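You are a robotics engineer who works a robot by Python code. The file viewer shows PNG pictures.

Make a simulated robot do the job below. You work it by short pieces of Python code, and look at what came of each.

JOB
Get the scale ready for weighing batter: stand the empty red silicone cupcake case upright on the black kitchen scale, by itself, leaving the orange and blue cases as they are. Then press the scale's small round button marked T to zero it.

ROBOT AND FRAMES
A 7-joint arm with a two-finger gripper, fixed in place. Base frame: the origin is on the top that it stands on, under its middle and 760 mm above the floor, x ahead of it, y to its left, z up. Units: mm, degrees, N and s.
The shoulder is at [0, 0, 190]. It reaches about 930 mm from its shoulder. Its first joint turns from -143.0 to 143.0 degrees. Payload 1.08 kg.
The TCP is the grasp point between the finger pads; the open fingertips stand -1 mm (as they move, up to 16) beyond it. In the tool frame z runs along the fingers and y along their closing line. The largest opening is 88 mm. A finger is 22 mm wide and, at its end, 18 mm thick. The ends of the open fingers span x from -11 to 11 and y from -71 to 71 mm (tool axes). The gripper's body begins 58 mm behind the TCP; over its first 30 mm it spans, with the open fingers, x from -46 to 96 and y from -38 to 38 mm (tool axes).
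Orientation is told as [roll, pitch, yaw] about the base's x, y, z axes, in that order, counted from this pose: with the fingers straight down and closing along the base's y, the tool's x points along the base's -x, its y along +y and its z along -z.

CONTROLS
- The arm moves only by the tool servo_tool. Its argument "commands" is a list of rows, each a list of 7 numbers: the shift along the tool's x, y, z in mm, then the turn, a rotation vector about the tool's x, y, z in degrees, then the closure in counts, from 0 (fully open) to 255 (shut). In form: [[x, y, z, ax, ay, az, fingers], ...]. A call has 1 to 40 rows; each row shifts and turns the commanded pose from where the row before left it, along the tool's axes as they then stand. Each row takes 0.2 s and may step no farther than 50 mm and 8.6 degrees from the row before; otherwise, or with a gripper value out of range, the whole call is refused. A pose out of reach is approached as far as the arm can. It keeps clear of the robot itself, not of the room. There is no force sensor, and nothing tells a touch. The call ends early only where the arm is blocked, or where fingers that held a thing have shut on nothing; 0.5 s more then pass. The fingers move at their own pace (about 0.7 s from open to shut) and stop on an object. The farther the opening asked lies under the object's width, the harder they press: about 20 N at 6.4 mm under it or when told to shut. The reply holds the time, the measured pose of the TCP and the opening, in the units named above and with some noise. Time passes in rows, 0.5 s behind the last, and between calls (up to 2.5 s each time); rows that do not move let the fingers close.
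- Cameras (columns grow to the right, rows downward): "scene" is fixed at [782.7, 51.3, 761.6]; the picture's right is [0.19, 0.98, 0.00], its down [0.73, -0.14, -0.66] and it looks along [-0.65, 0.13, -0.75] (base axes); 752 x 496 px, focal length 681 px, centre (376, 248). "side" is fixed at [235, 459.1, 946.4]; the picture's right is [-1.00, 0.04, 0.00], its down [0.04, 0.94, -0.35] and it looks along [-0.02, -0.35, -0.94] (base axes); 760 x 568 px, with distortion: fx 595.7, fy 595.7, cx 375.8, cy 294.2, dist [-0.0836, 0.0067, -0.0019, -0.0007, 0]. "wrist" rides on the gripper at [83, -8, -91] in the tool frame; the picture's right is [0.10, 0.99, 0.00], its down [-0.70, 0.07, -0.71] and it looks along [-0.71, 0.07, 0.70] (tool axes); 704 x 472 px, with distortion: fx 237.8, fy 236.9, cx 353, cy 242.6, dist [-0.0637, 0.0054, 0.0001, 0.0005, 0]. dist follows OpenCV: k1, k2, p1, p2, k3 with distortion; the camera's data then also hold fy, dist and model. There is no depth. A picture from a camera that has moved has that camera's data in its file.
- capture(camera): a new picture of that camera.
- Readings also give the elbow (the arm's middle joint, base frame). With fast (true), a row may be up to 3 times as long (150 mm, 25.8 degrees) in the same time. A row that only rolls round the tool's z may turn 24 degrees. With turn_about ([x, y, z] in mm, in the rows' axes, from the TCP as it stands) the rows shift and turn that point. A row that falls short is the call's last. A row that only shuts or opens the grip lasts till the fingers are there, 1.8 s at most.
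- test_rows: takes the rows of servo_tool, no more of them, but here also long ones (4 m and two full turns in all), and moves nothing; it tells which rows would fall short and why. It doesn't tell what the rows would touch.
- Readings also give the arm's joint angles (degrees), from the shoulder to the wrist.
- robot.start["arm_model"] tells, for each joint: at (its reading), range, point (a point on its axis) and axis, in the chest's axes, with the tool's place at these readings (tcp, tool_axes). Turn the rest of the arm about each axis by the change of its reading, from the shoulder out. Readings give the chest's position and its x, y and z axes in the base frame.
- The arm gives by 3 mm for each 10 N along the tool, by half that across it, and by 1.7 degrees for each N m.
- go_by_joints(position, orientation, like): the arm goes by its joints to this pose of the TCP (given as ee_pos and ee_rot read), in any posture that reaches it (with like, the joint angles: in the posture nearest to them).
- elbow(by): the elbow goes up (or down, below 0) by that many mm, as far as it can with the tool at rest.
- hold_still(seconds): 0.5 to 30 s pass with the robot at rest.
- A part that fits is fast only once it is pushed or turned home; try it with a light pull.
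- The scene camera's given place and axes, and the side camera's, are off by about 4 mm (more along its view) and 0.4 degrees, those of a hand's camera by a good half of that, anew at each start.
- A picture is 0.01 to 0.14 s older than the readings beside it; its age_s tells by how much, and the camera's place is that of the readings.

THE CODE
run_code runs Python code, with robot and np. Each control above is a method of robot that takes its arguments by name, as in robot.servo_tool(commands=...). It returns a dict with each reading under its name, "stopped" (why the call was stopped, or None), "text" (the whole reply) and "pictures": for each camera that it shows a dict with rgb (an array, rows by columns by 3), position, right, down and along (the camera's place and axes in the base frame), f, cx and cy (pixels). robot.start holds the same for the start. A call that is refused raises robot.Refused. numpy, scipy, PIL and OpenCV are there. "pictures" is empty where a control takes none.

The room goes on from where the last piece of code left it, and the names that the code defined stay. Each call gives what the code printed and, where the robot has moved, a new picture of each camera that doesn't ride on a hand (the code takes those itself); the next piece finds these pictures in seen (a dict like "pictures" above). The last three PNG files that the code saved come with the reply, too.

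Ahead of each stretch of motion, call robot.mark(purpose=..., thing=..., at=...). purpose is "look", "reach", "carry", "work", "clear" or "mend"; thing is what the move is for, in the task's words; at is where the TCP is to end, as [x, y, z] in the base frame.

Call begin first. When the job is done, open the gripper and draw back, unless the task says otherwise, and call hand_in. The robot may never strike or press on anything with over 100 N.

Request:
begin()

```text
The code runs in /workdir/runs/start0.
t: 0.0
ee_pos: [27.1, 490.9, 217.5]
ee_rot: [-0.1, 0.1, 0.0]
gripper_width: 88.3
joint angles: [-72.5, 15.4, -11.7, 15.4, 16.9, 23.6, 84.0]
elbow: [9.0, 324.5, 518.2]
chest position: [-0.3, 0.0, 275.2]
chest axes: [[1.0, 0.0, 0.0], [0.0, 1.0, 0.0], [0.0, 0.0, 1.0]]
at 0 s; pictures: scene, side
```

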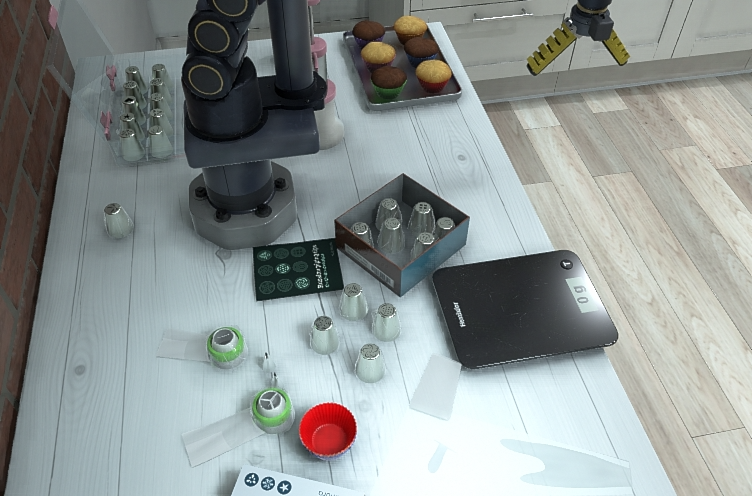

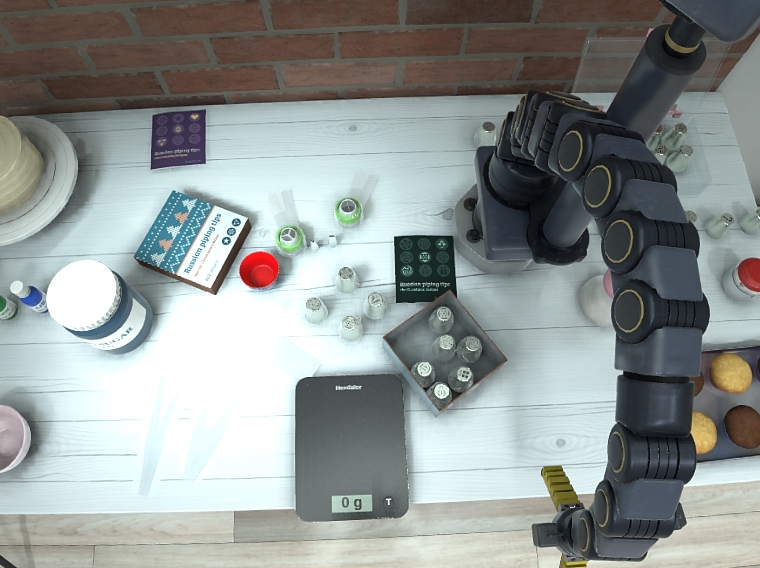

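```python
from PIL import Image
import cv2
print(robot.start.keys())
for k,v in robot.start['pictures'].items():
    print(k,{a:b for a,b in v.items() if a!='rgb'})
print(robot.start['arm_model'])
print(robot.start['text'])
def crop(p,box,s,name):
    im=Image.fromarray(p['rgb']).crop(box); im=im.resize((im.width*s,im.height*s),Image.BICUBIC); im.save(name)
P=robot.start['pictures']
crop(P['scene'],(280,385,380,475),10,'a.png')
crop(P['side'],(225,235,295,305),12,'b.png')
```

```text
dict_keys(['stopped', 'text', 't', 'ee_pos', 'ee_rot', 'gripper_width', 'joint angles', 'elbow', 'chest position', 'chest axes', 'pictures', 'arm_model'])
scene {'position': array([782.7,  51.3, 761.6]), 'right': array([0.1927, 0.9813, 0.    ]), 'down': array([ 0.7342, -0.1442, -0.6634]), 'along': array([-0.651 ,  0.1279, -0.7482]), 'f': 681.4, 'cx': 376.0, 'cy': 248.0, 'age_s': 0.028}
wrist {'position': array([-56.5, 483.1, 309.6]), 'right': array([-1.027e-01,  9.947e-01, -8.000e-04]), 'down': array([0.7024, 0.0731, 0.7081]), 'along': array([ 0.7044,  0.0722, -0.7061]), 'f': 237.8, 'cx': 353.0, 'cy': 242.6, 'fy': 236.9, 'dist': array([-0.0637,  0.0054,  0.0001,  0.0005,  0.    ]), 'model': 'radial', 'age_s': 0.028}
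side {'position': array([235. , 459.1, 946.4]), 'right': array([-0.999 ,  0.0444,  0.    ]), 'down': array([ 0.0416,  0.9354, -0.351 ]), 'along': array([-0.0156, -0.3507, -0.9364]), 'f': 595.7, 'cx': 375.8, 'cy': 294.2, 'fy': 595.7, 'dist': array([-0.0836,  0.0067, -0.0019, -0.0007,  0.    ]), 'model': 'radial', 'age_s': 0.028}
{'at': [-72.47, 15.39, -11.69, 15.38, 16.93, 23.56, 84.04], 'range': [[-141.0, 141.0], [-24.0, 37.0], [-36.0, 36.0], [-17.0, 37.0], [-164.0, 164.0], [-39.0, 39.0], [-172.0, 172.0]], 'point': [[0.0, 0.0, -85.0], [13.1, 41.5, 102.3], [26.4, 121.3, 179.1], [8.6, 324.7, 243.8], [14.1, 377.4, 225.3], [26.0, 490.8, 118.0], [26.0, 490.8, 58.0]], 'axis': [[0.0, 0.0, -1.0], [-2.8606, 0.9038, 0.0], [0.4173, 1.3209, -1.4426], [-3.8458, 0.0139, -1.0998], [0.098, 0.9385, -0.331], [-2.9838, 0.3115, -0.0005], [0.0002, 0.0, -1.0]], 'slides': [False, False, False, False, False, False, False], 'tcp': [26.0, 490.8, -56.9], 'tool_axes': [[-1.0, 0.0001, -0.0002], [0.0001, 1.0, 0.0], [0.0002, 0.0, -1.0]]}
t: 0.0
ee_pos: [27.1, 490.9, 217.5]
ee_rot: [-0.1, 0.1, 0.0]
gripper_width: 88.3
joint angles: [-72.5, 15.4, -11.7, 15.4, 16.9, 23.6, 84.0]
elbow: [9.0, 324.5, 518.2]
chest position: [-0.3, 0.0, 275.2]
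chest axes: [[1.0, 0.0, 0.0], [0.0, 1.0, 0.0], [0.0, 0.0, 1.0]]
at 0 s; pictures: a.png, b.png
```

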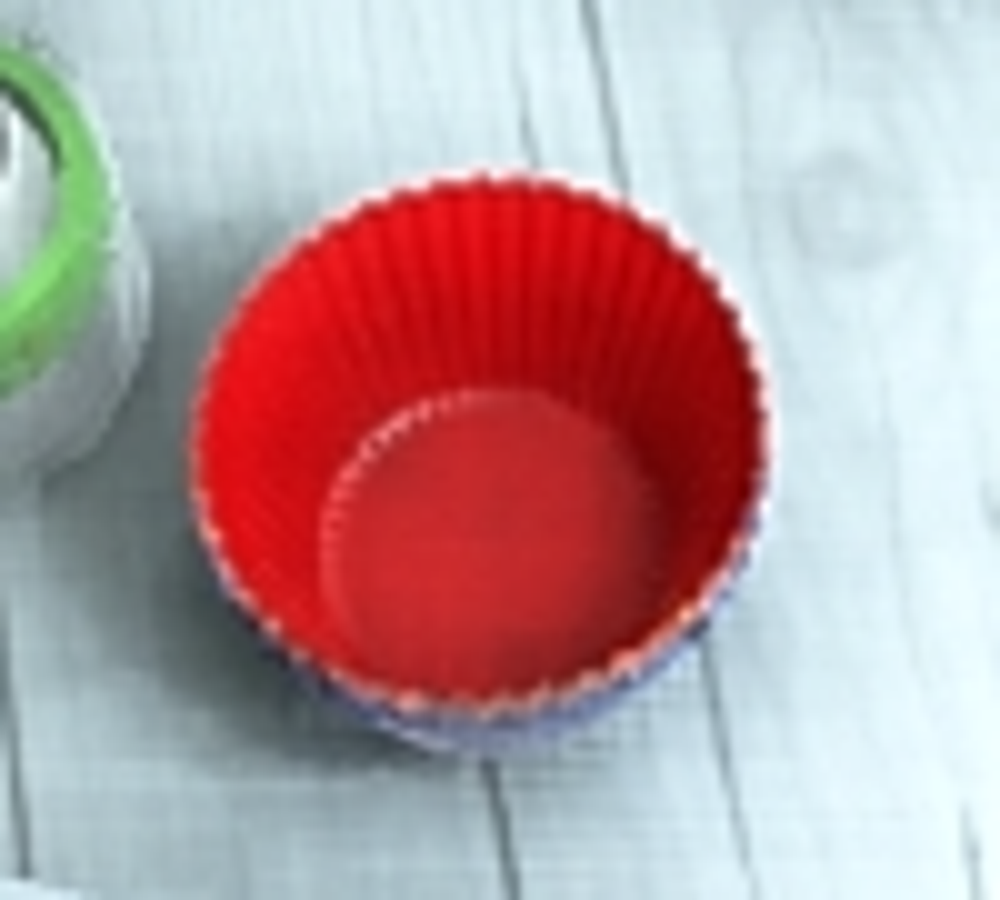

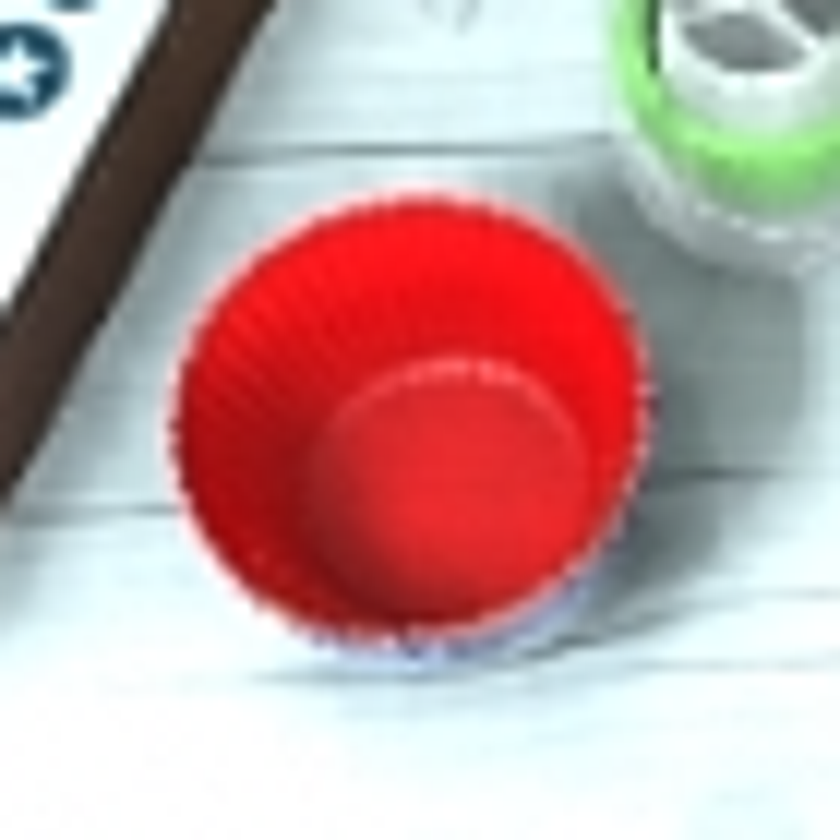

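```python
def ray(p,u,v):
    fy=p.get('fy',p['f'])
    K=np.array([[p['f'],0,p['cx']],[0,fy,p['cy']],[0,0,1.]])
    d=np.array(p.get('dist',np.zeros(5)),float)
    xy=cv2.undistortPointsIter(np.array([[[u,v]]],float),K,d,None,None,(3,100,1e-9)).ravel()
    r=xy[0]*np.array(p['right'])+xy[1]*np.array(p['down'])+np.array(p['along'])
    return np.array(p['position'],float),r/np.linalg.norm(r)
def proj(p,X):
    X=np.atleast_2d(X)-p['position']
    c=np.stack([X@p['right'],X@p['down'],X@p['along']],1)
    fy=p.get('fy',p['f'])
    K=np.array([[p['f'],0,p['cx']],[0,fy,p['cy']],[0,0,1.]])
    return cv2.projectPoints(c,np.zeros(3),np.zeros(3),K,np.array(p.get('dist',np.zeros(5)),float))[0].reshape(-1,2)
def onz(p,u,v,z):
    o,r=ray(p,u,v); return o+r*(z-o[2])/r[2]
def tri(*obs):
    A=np.zeros((3,3));b=np.zeros(3);rs=[]
    for p,u,v in obs:
        o,r=ray(p,u,v);M=np.eye(3)-np.outer(r,r);A+=M;b+=M@o;rs.append((o,M))
    X=np.linalg.solve(A,b)
    return X.round(1),[round(float(np.linalg.norm(M@(X-o))),1) for o,M in rs]
S,D=P['scene'],P['side']
print('rim',tri((S,280+48.2-.5,385+44.3-.5),(D,225+410/12-.5,235+418/12-.5)))
print('floor',tri((S,280+49.5-.5,385+55.0-.5),(D,225+445/12-.5,235+495/12-.5)))
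print('T',tri((S,566.5,264.5),(D,389,502)))
Image.fromarray(P['wrist']['rgb']).save('w.png')
crop(S,(420,235,630,385),5,'a.png')
crop(D,(280,360,425,535),6,'b.png')
```

```text
rim (array([413. ,  66.2,  35.7]), [1.0, 1.0])
floor (array([413. ,  66.4,   8.3]), [0.9, 0.9])
T (array([214.5, 442.2,  12.1]), [0.1, 0.1])
at 0 s; pictures: w.png, a.png, b.png
```

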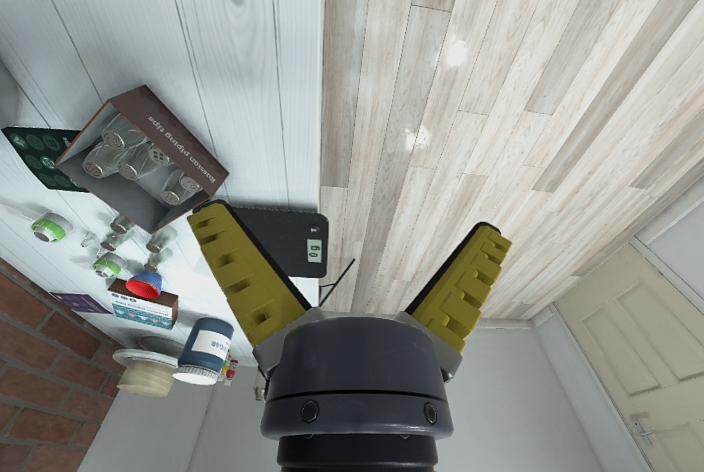

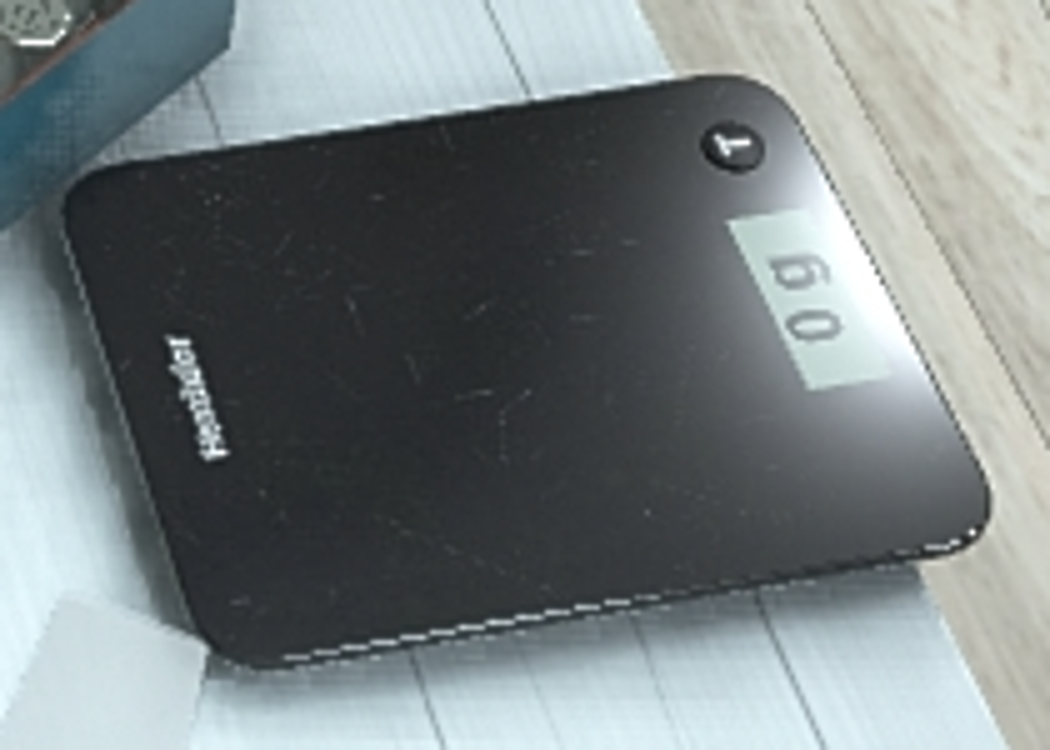

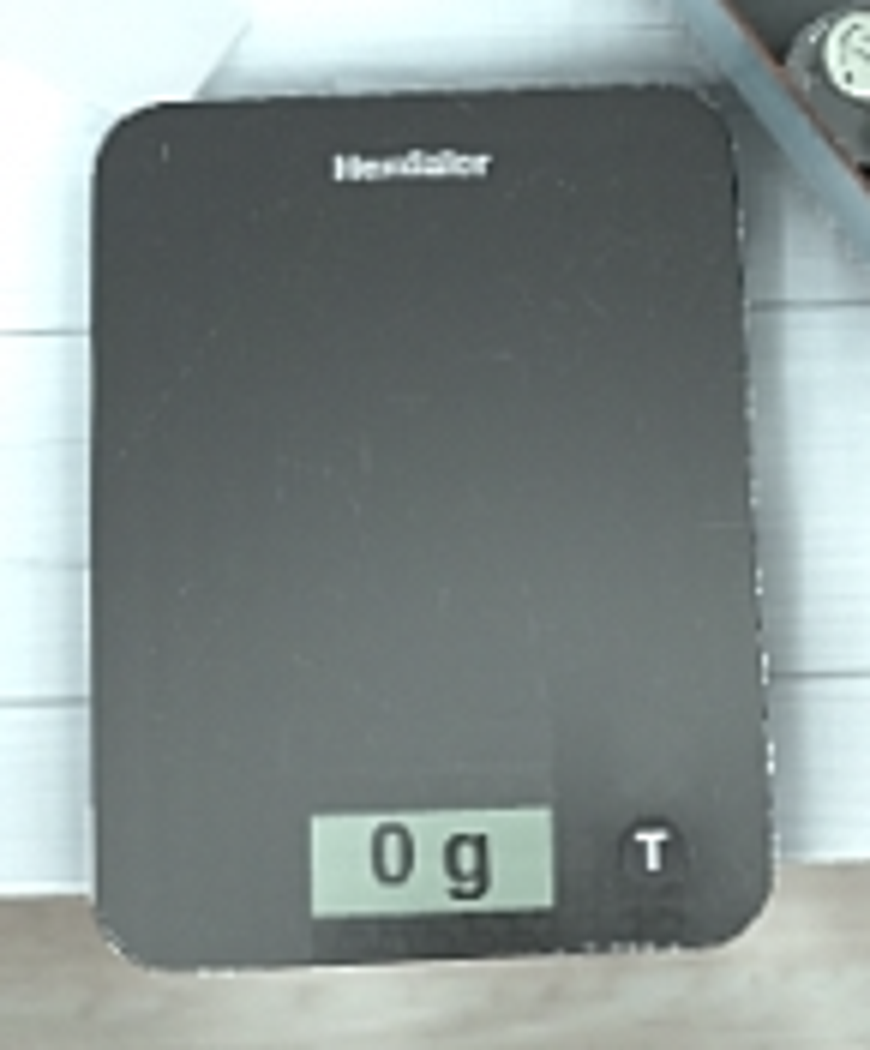

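```python
W=P['wrist']
crop(W,(105,255,185,315),12,'a.png')
from scipy.optimize import least_squares
def redmask(p,c,r):
    a=p['rgb'].astype(float)
    m=(a[...,0]-np.maximum(a[...,1],a[...,2]))
    return m
for p,c in ((S,(328,429)),(D,(259,270))):
    m=redmask(p,c,0)
    M=(m>60).astype(np.uint8)
    n,l=cv2.connectedComponents(M); M=(l==l[c[1],c[0]]).astype(np.uint8)
    cs=cv2.findContours(M,cv2.RETR_EXTERNAL,cv2.CHAIN_APPROX_NONE)[0][0].reshape(-1,2)
    for z in (33,36,39,42):
        Q=np.array([onz(p,u,v,z) for u,v in cs])[:,:2]
        r=least_squares(lambda x:np.linalg.norm(Q-x[:2],axis=1)-x[2],[413,66,33]);print(z,r.x.round(1),r.fun.std().round(2))
print('lcd',tri((S,420+728/5-.5,235+220/5-.5),(D,280+552/6-.5,360+808/6-.5)),tri((S,420+808/5-.5,235+390/5-.5),(D,280+311/6-.5,360+816/6-.5)))
print('T',tri((S,420+734/5-.5,235+146/5-.5),(D,280+652/6-.5,360+848/6-.5)), tri((S,420+734/5-.5,235+146/5-.5),(D,280+652/6-.5,360+848/6-.5),(W,314.5,229.5)))
print('scale corners',[onz(D,u,v,14).round() for u,v in ((295,377),(403,374),(410,518),(296,522))])
print('edge',onz(D,280,509,0),onz(D,425,503,0), onz(W,320,100,0),onz(W,319,300,0),onz(S,550,235,0),onz(S,620,385,0))
print('green',tri((S,270,400),(D,287,236)),tri((S,224,337),(D,347,206)))
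print('nozzle',tri((S,369,352),(D,313,303)),tri((S,323,323),(D,346,272)))
print('box corners',tri((S,243,467),(D,249,219)))
crop(D,(120,160,400,360),4,'b.png')
crop(W,(170,170,540,400),3,'c.png')
```

```text
33 [411.1  66.8  32.6] 0.4
36 [412.6  66.8  32.5] 0.4
39 [414.2  66.7  32.3] 0.4
42 [415.7  66.6  32.2] 0.4
33 [413.   63.5  32.8] 0.49
36 [412.4  64.8  32.7] 0.49
39 [411.8  66.1  32.6] 0.49
42 [411.2  67.4  32.5] 0.49
lcd (array([240.1, 429.7,  14.1]), [0.0, 0.0]) (array([300.2, 428.9,  14.1]), [0.1, 0.1])
T (array([215.7, 440.6,  15.8]), [0.2, 0.2]) (array([214.9, 442.8,  13.2]), [1.2, 2.5, 3.2])
scale corners [array([354., 245.,  14.]), array([182., 248.,  14.]), array([184., 467.,  14.]), array([354., 465.,  14.])]
edge [379.43871204 445.39269443   0.        ] [159.65880379 445.96222107   0.        ] [ 20.78774835 452.03388989   0.        ] [460.08601559 452.34875356   0.        ] [145.08519353 446.03769511   0.        ] [4.07437191e+02 4.40313311e+02 1.13686838e-13]
green (array([365.2,   5.9,  37.3]), [0.8, 0.8]) (array([262.8, -45. ,  37.2]), [1.2, 1.2])
nozzle (array([322.6, 131.6,  40.5]), [1.3, 1.3]) (array([268.2,  81. ,  41.6]), [2.0, 2.0])
box corners (array([434.7, -34.2,  24.5]), [1.4, 1.4])
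at 0 s; pictures: a.png, b.png, c.png
```

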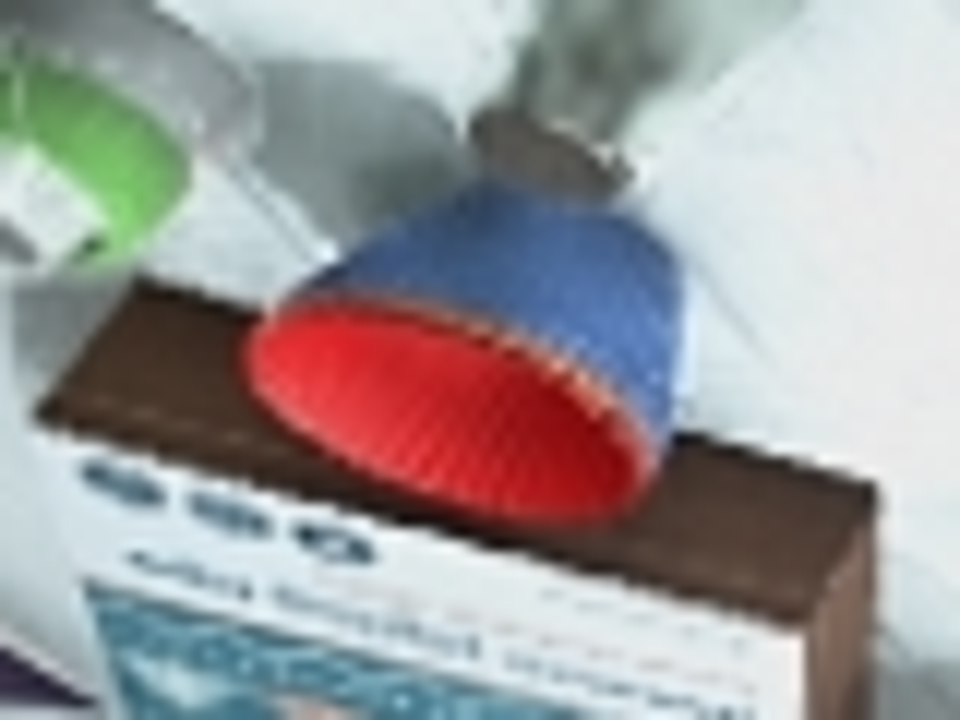

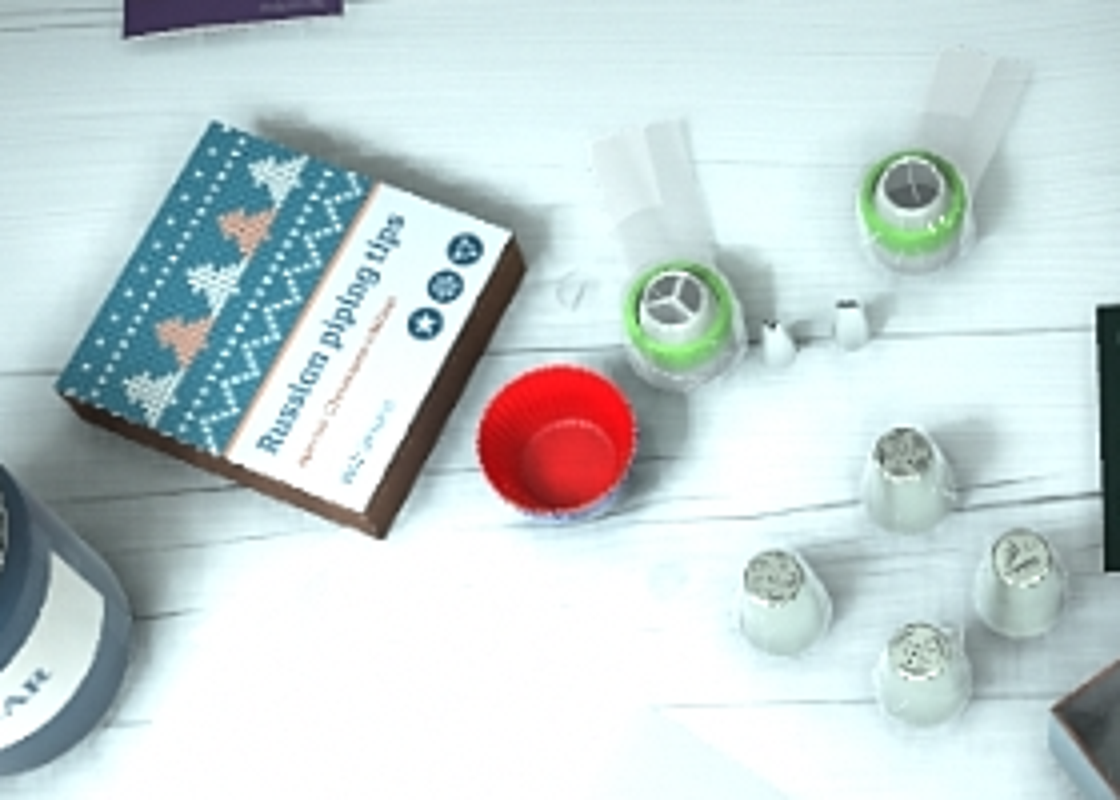

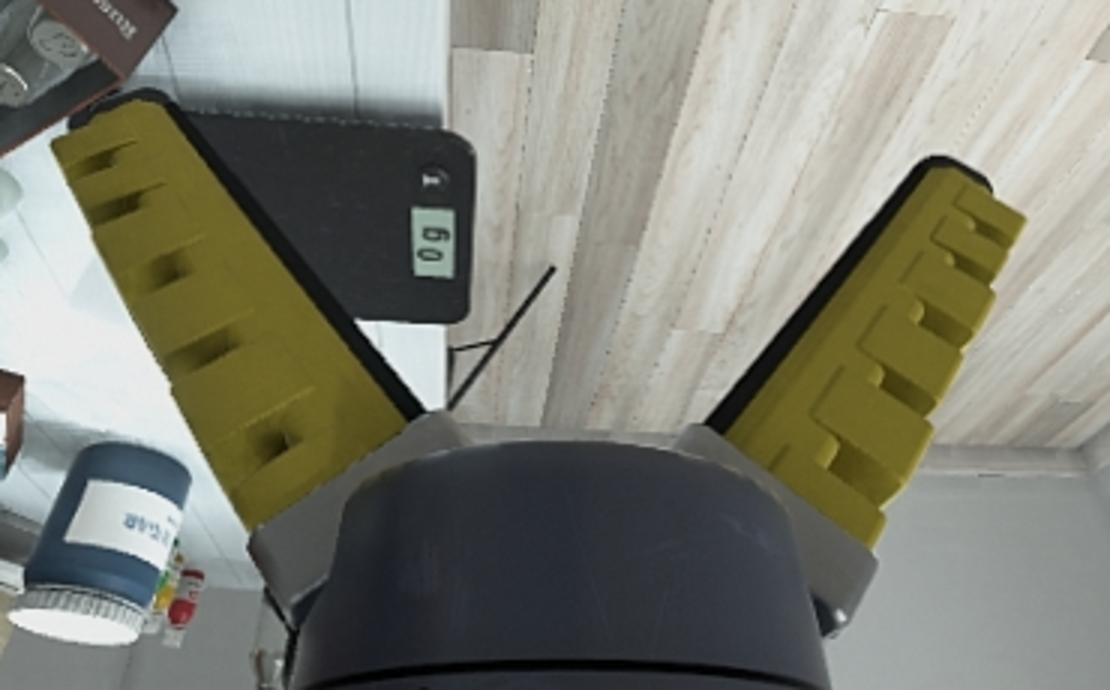

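```python
from scipy.spatial.transform import Rotation as Rot
R0=np.diag([-1.,1,-1])
def Rof(rpy): return Rot.from_euler('xyz',rpy,degrees=True).as_matrix()@R0
Wt=dict(W); Rt=Rof([0,0,0]); 
print(Rt.T@(W['position']-robot.start['ee_pos']))
for k in('right','down','along'): Wt[k]=Rt.T@W[k]
Wt['position']=np.array([83,-8,-91.])
def onx(p,u,v,x):
    o,r=ray(p,u,v); return (o+r*(x-o[0])/r[0]).round(1)
crop(W,(455,205,535,275),12,'a.png'); crop(W,(175,185,255,255),12,'b.png')
for uv in ((484,226),(512,241),(410,315),(465,343),(221,205),(187,217),(308,313),(253,346)): print(uv,onx(Wt,*uv,11))
def rows_to(p0,R0_,p1,R1,g,n):
    rows=[];Rc=R0_;pc=np.array(p0,float)
    rv=Rot.from_matrix(R0_.T@R1).as_rotvec()
    for i in range(1,n+1):
        s=i/n;p=np.array(p0)+s*(np.array(p1)-p0);R=R0_@Rot.from_rotvec(rv*s).as_matrix()
        rows.append([*(Rc.T@(p-pc)),*np.degrees(Rot.from_matrix(Rc.T@R).as_rotvec()),g]);Rc=R;pc=p
    return rows
p0=np.array(robot.start['ee_pos'])
pts=[p0,[412,66,120],[412,66,42],[412,66,120],[270,340,110],[270,340,55],[270,340,100],[215,441,70],[215,441,28]]
rows=[]
for a,b in zip(pts[:-1],pts[1:]): rows+=rows_to(np.array(a),Rt,b,Rt,0,1)
print(robot.test_rows(commands=[[float(x) for x in r] for r in rows])['text'])
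crop(S,(510,0,650,90),7,'c.png')
```

```text
[ 83.6  -7.8 -92.1]
(484, 226) [11.  67.5  0.4]
(512, 241) [11.  78.5 -9.5]
(410, 315) [ 11.   18.9 -51.8]
(465, 343) [ 11.   35.8 -61.1]
(221, 205) [ 11.  -64.    0.1]
(187, 217) [ 11.  -75.3 -10.3]
(308, 313) [ 11.  -15.4 -53. ]
(253, 346) [ 11.  -29.9 -64.6]
would fall short: row 1, 2, 3, 4 (row 1: the arm would meet the robot's body; short by 516.0 mm and 0.0 degrees; another posture of the arm reaches the last pose)
at 0 s; pictures: scene, side, a.png, b.png, c.png
```

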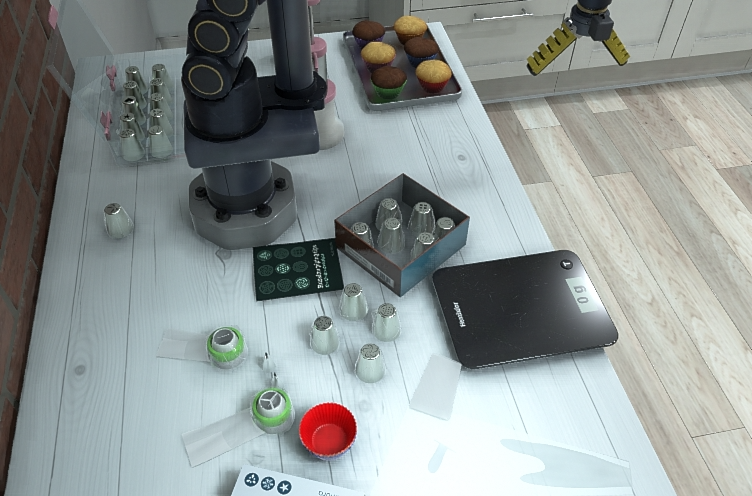

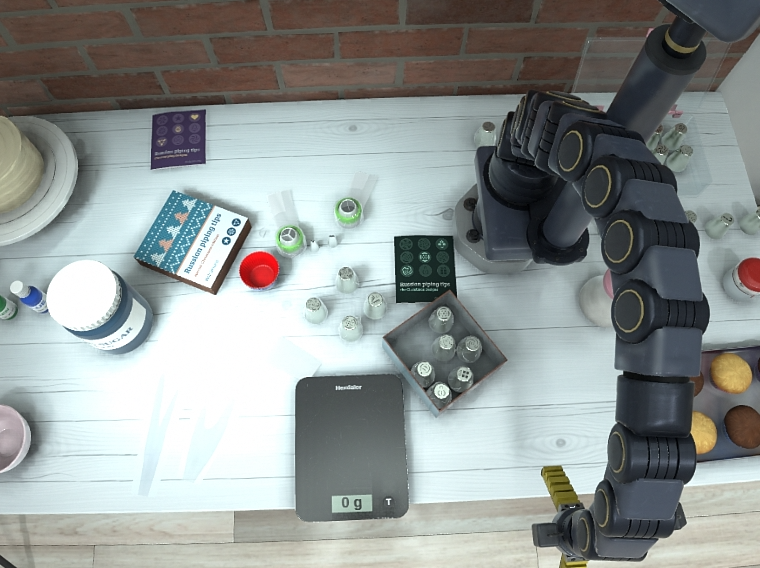

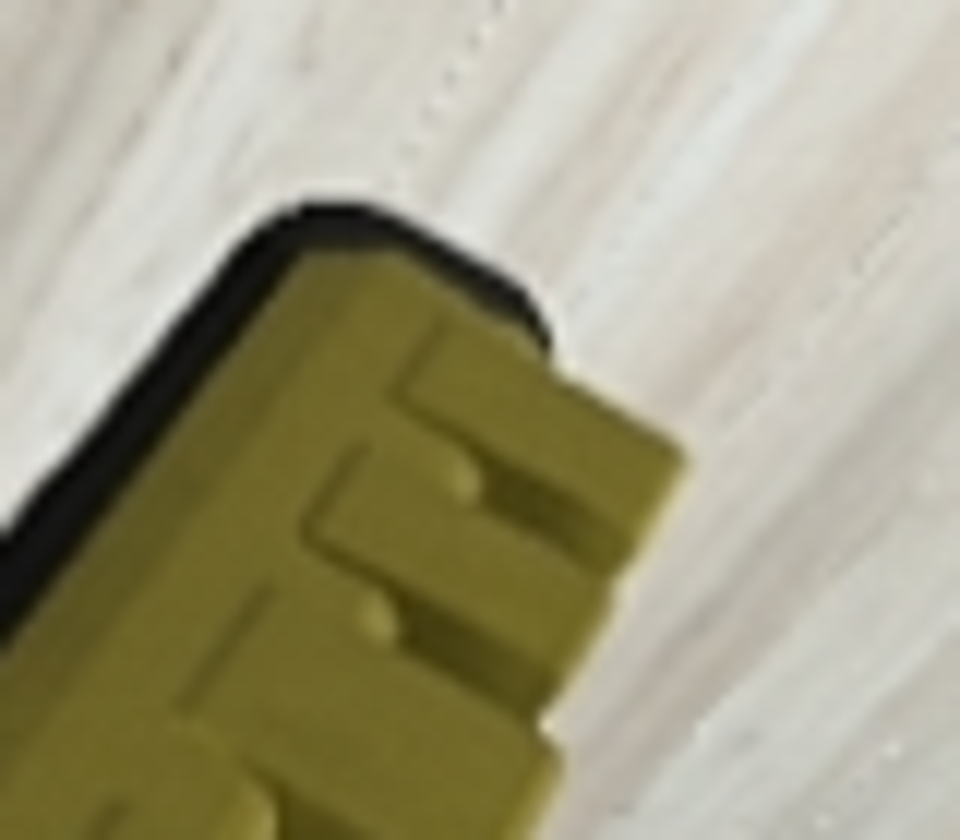

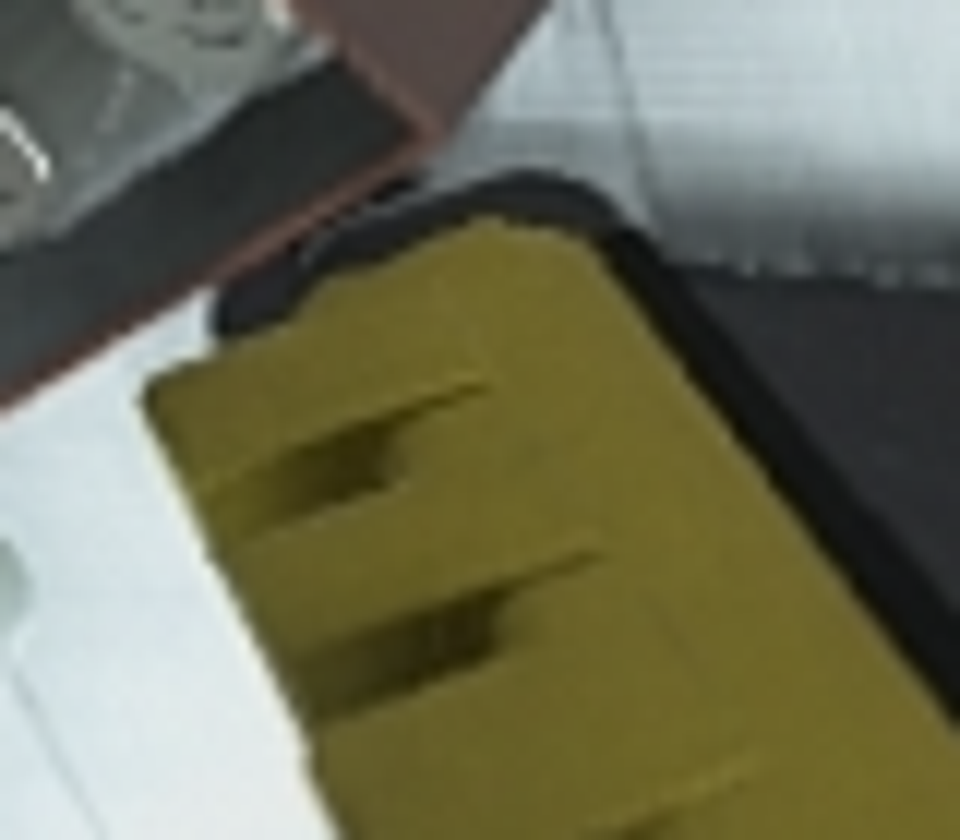

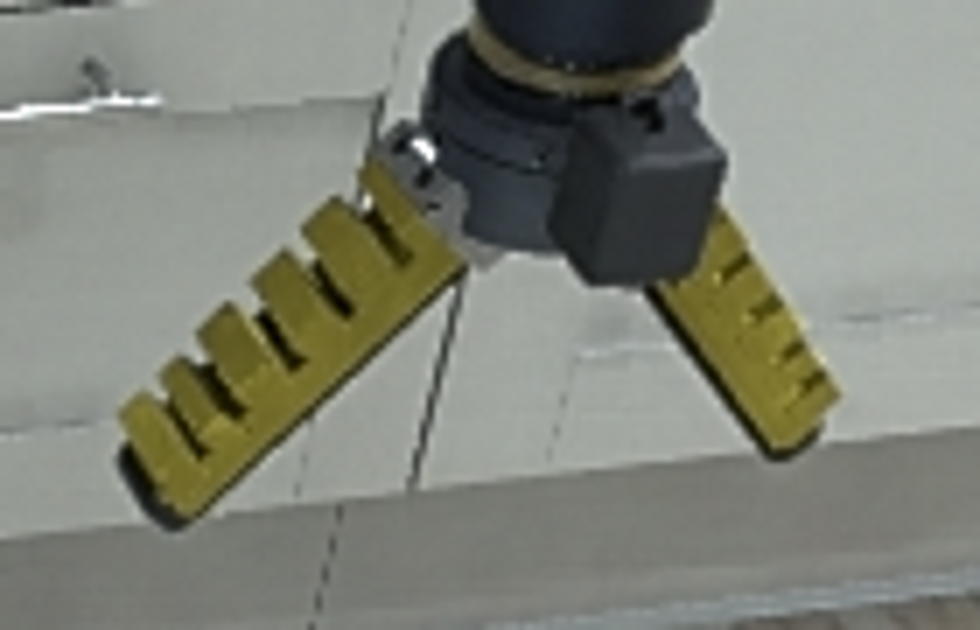

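```python
def path_rows(poses,start):
    pc,Rc=start;pc=np.array(pc,float);rows=[]
    for p,R,g in poses:
        p=np.array(p,float)
        rows.append([float(x) for x in (*(Rc.T@(p-pc)),*np.degrees(Rot.from_matrix(Rc.T@R).as_rotvec()))]+[int(round(g))]);pc,Rc=p,R
    return rows
def arc(pa,pb,ra,rb,ga,gb,n,bulge=0,zb=0,ease=True):
    out=[]
    a0,a1=np.arctan2(pa[1],pa[0]),np.arctan2(pb[1],pb[0]);r0,r1=np.hypot(*pa[:2]),np.hypot(*pb[:2])
    for i in range(1,n+1):
        s=i/n
        if ease: s=s*s*(3-2*s)
        a=a0+s*(a1-a0);r=r0+s*(r1-r0)+bulge*4*s*(1-s)
        out.append(([r*np.cos(a),r*np.sin(a),pa[2]+s*(pb[2]-pa[2])+zb*4*s*(1-s)],Rof(np.array(ra)+s*(np.array(rb)-np.array(ra))),ga+s*(gb-ga)))
    return out
p0=np.array([26.3,490.8,218.])
for yaw in (0,-15):
  for bul,zb in ((0,0),(20,20),(50,0)):
    ps=arc(p0,[412,66,85],[0,0,0],[0,0,yaw],0,60,20,bul,zb)+[([412,66,40],Rof([0,0,yaw]),60),([412,66,110],Rof([0,0,yaw]),60)]
    print(yaw,bul,zb,robot.test_rows(commands=path_rows(ps,(p0,Rt)))['text'])
```

```text
0 0 0 every row is in reach
0 20 20 every row is in reach
0 50 0 every row is in reach
-15 0 0 every row is in reach
-15 20 20 every row is in reach
-15 50 0 every row is in reach
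at 0 s; pictures: scene, side
```

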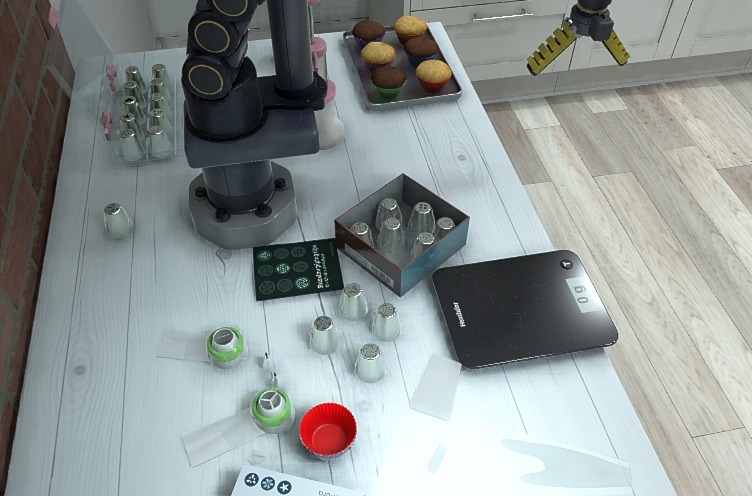

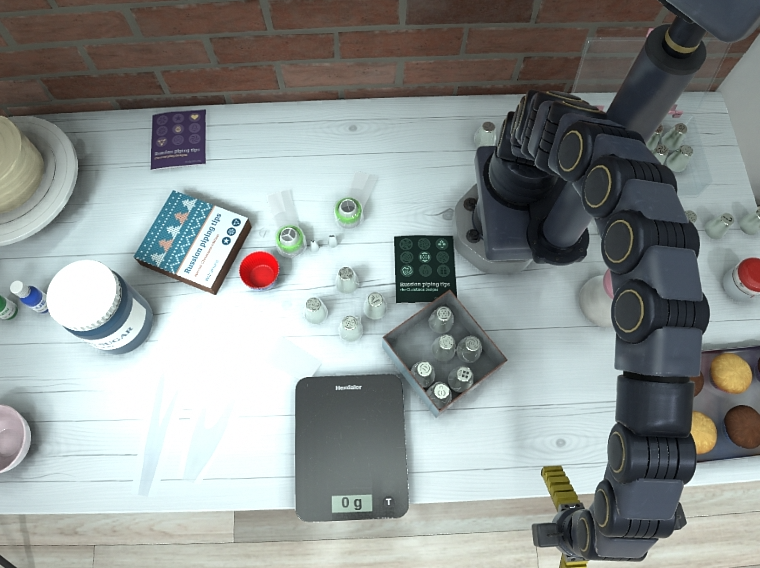

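```python
robot.mark(purpose="reach",thing="red silicone cupcake case",at=[412,66,42])
cur=(p0,Rt)
def run(ps):
    global cur
    r=robot.servo_tool(commands=path_rows(ps,cur))
    cur=(np.array(ps[-1][0],float),ps[-1][1])
    print(r['text'],'\nstopped:',r['stopped'])
    return r
r=run(arc(p0,[412,66,72],[0,0,0],[0,0,0],0,60,22,0,25))
H=[robot.capture(camera='wrist') for i in range(4)]
print(H[0].keys(),H[0]['text'])
W1=H[-1]['pictures']['wrist']
crop(W1,(0,0,704,472),2,'a.png')
```

```text
t: 4.9
ee_pos: [412.3, 67.7, 71.8]
ee_rot: [0.1, 0.0, -0.1]
gripper_width: 68.7
joint angles: [-15.2, 17.1, 7.6, 24.5, -18.4, 10.3, 19.3]
elbow: [331.0, 38.4, 446.9]
joints allow a turn about the tool's z of: [180.0, -200.0]
chest position: [-0.3, 0.0, 275.2]
chest axes: [[1.0, 0.0, 0.0], [0.0, 1.0, 0.0], [0.0, 0.0, 1.0]] 
stopped: None
dict_keys(['stopped', 'text', 'taken', 'pictures']) taken
at 5 s; pictures: scene, side, a.png
```

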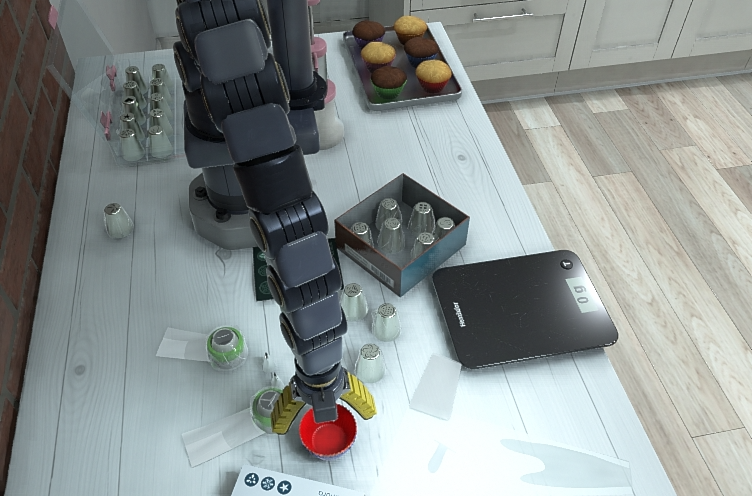

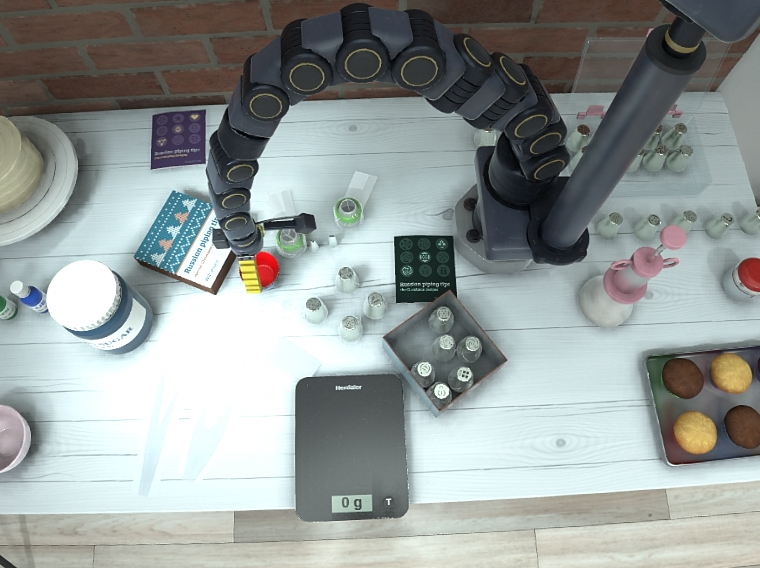

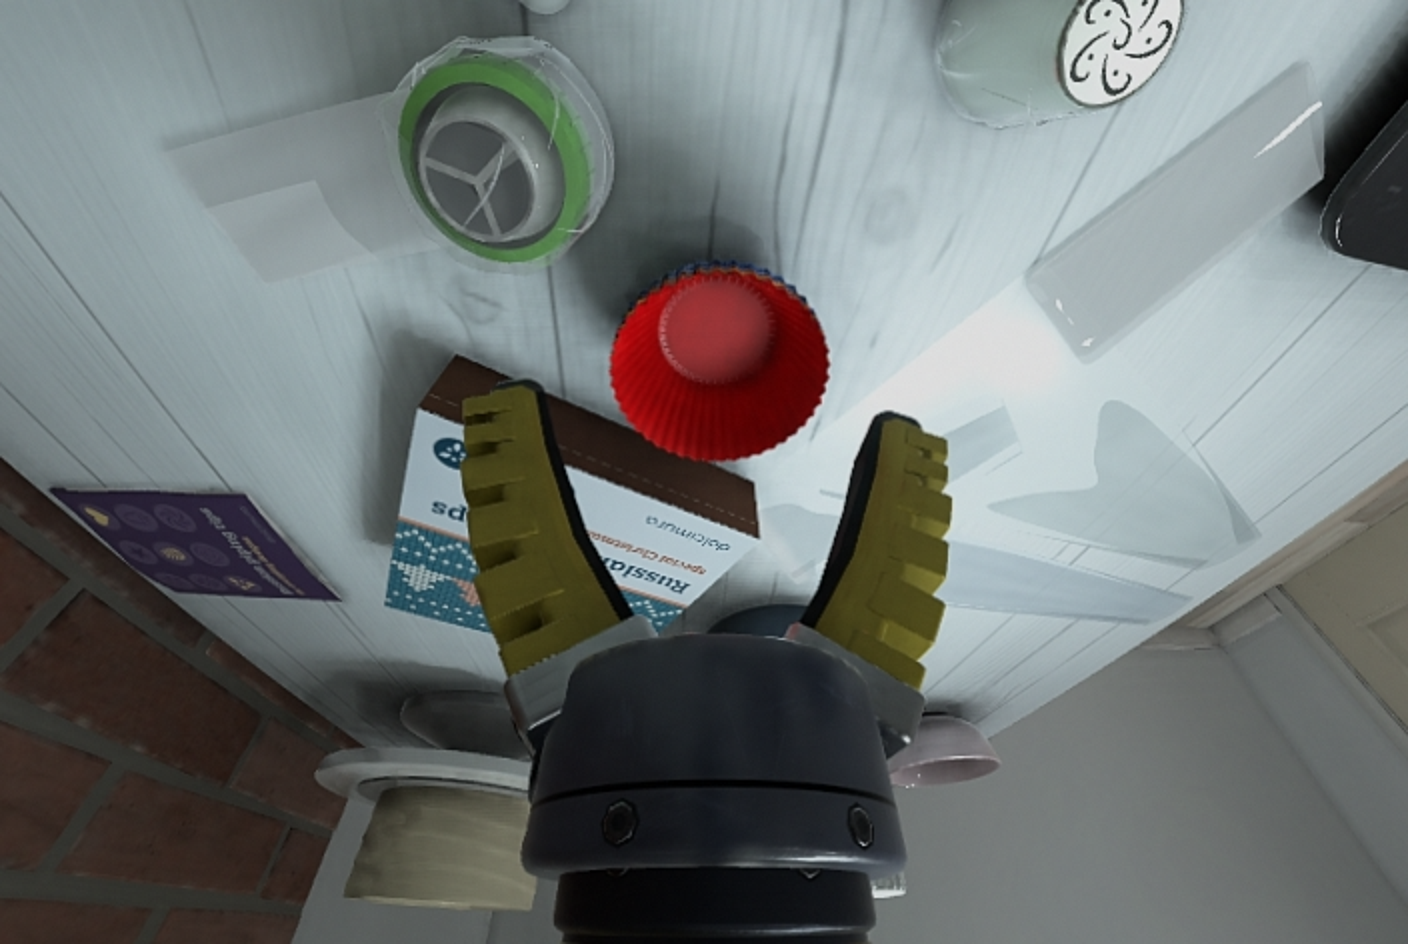

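```python
def avgcap(cam,n=6):
    L=[robot.capture(camera=cam)['pictures'][cam] for i in range(n)]
    p=dict(L[-1]);p['rgb']=np.mean([l['rgb'] for l in L],0).round().astype(np.uint8)
    for k in('position','right','down','along'): p[k]=np.mean([l[k] for l in L],0)
    if cam=='wrist': print(np.array([l['position'] for l in L]))
    return p
def cropg(p,box,s,name,g=0.65):
    q=dict(p);q['rgb']=(255*(p['rgb']/255.)**g).astype(np.uint8);crop(q,box,s,name)
W1=avgcap('wrist');S1=avgcap('scene');D1=avgcap('side')
print({a:b for a,b in W1.items() if a!='rgb'})
cropg(W1,(295,120,425,240),9,'a.png')
cropg(W1,(220,175,490,345),5,'b.png')
crop(S1,(260,360,390,470),9,'c.png')
```

```text
[[329.1  59.8 162.2]
 [329.1  59.8 162.2]
 [329.1  59.8 162.2]
 [329.1  59.8 162.2]
 [329.1  59.8 162.2]
 [329.1  59.8 162.2]]
{'position': array([329.1,  59.8, 162.2]), 'right': array([-0.1   ,  0.9949,  0.0036]), 'down': array([0.703 , 0.0681, 0.7079]), 'along': array([ 0.7041,  0.0733, -0.7063]), 'f': 237.8, 'cx': 353.0, 'cy': 242.6, 'fy': 236.9, 'dist': array([-0.0637,  0.0054,  0.0001,  0.0005,  0.    ]), 'model': 'radial', 'age_s': 0.042}
at 5 s; pictures: a.png, b.png, c.png
```

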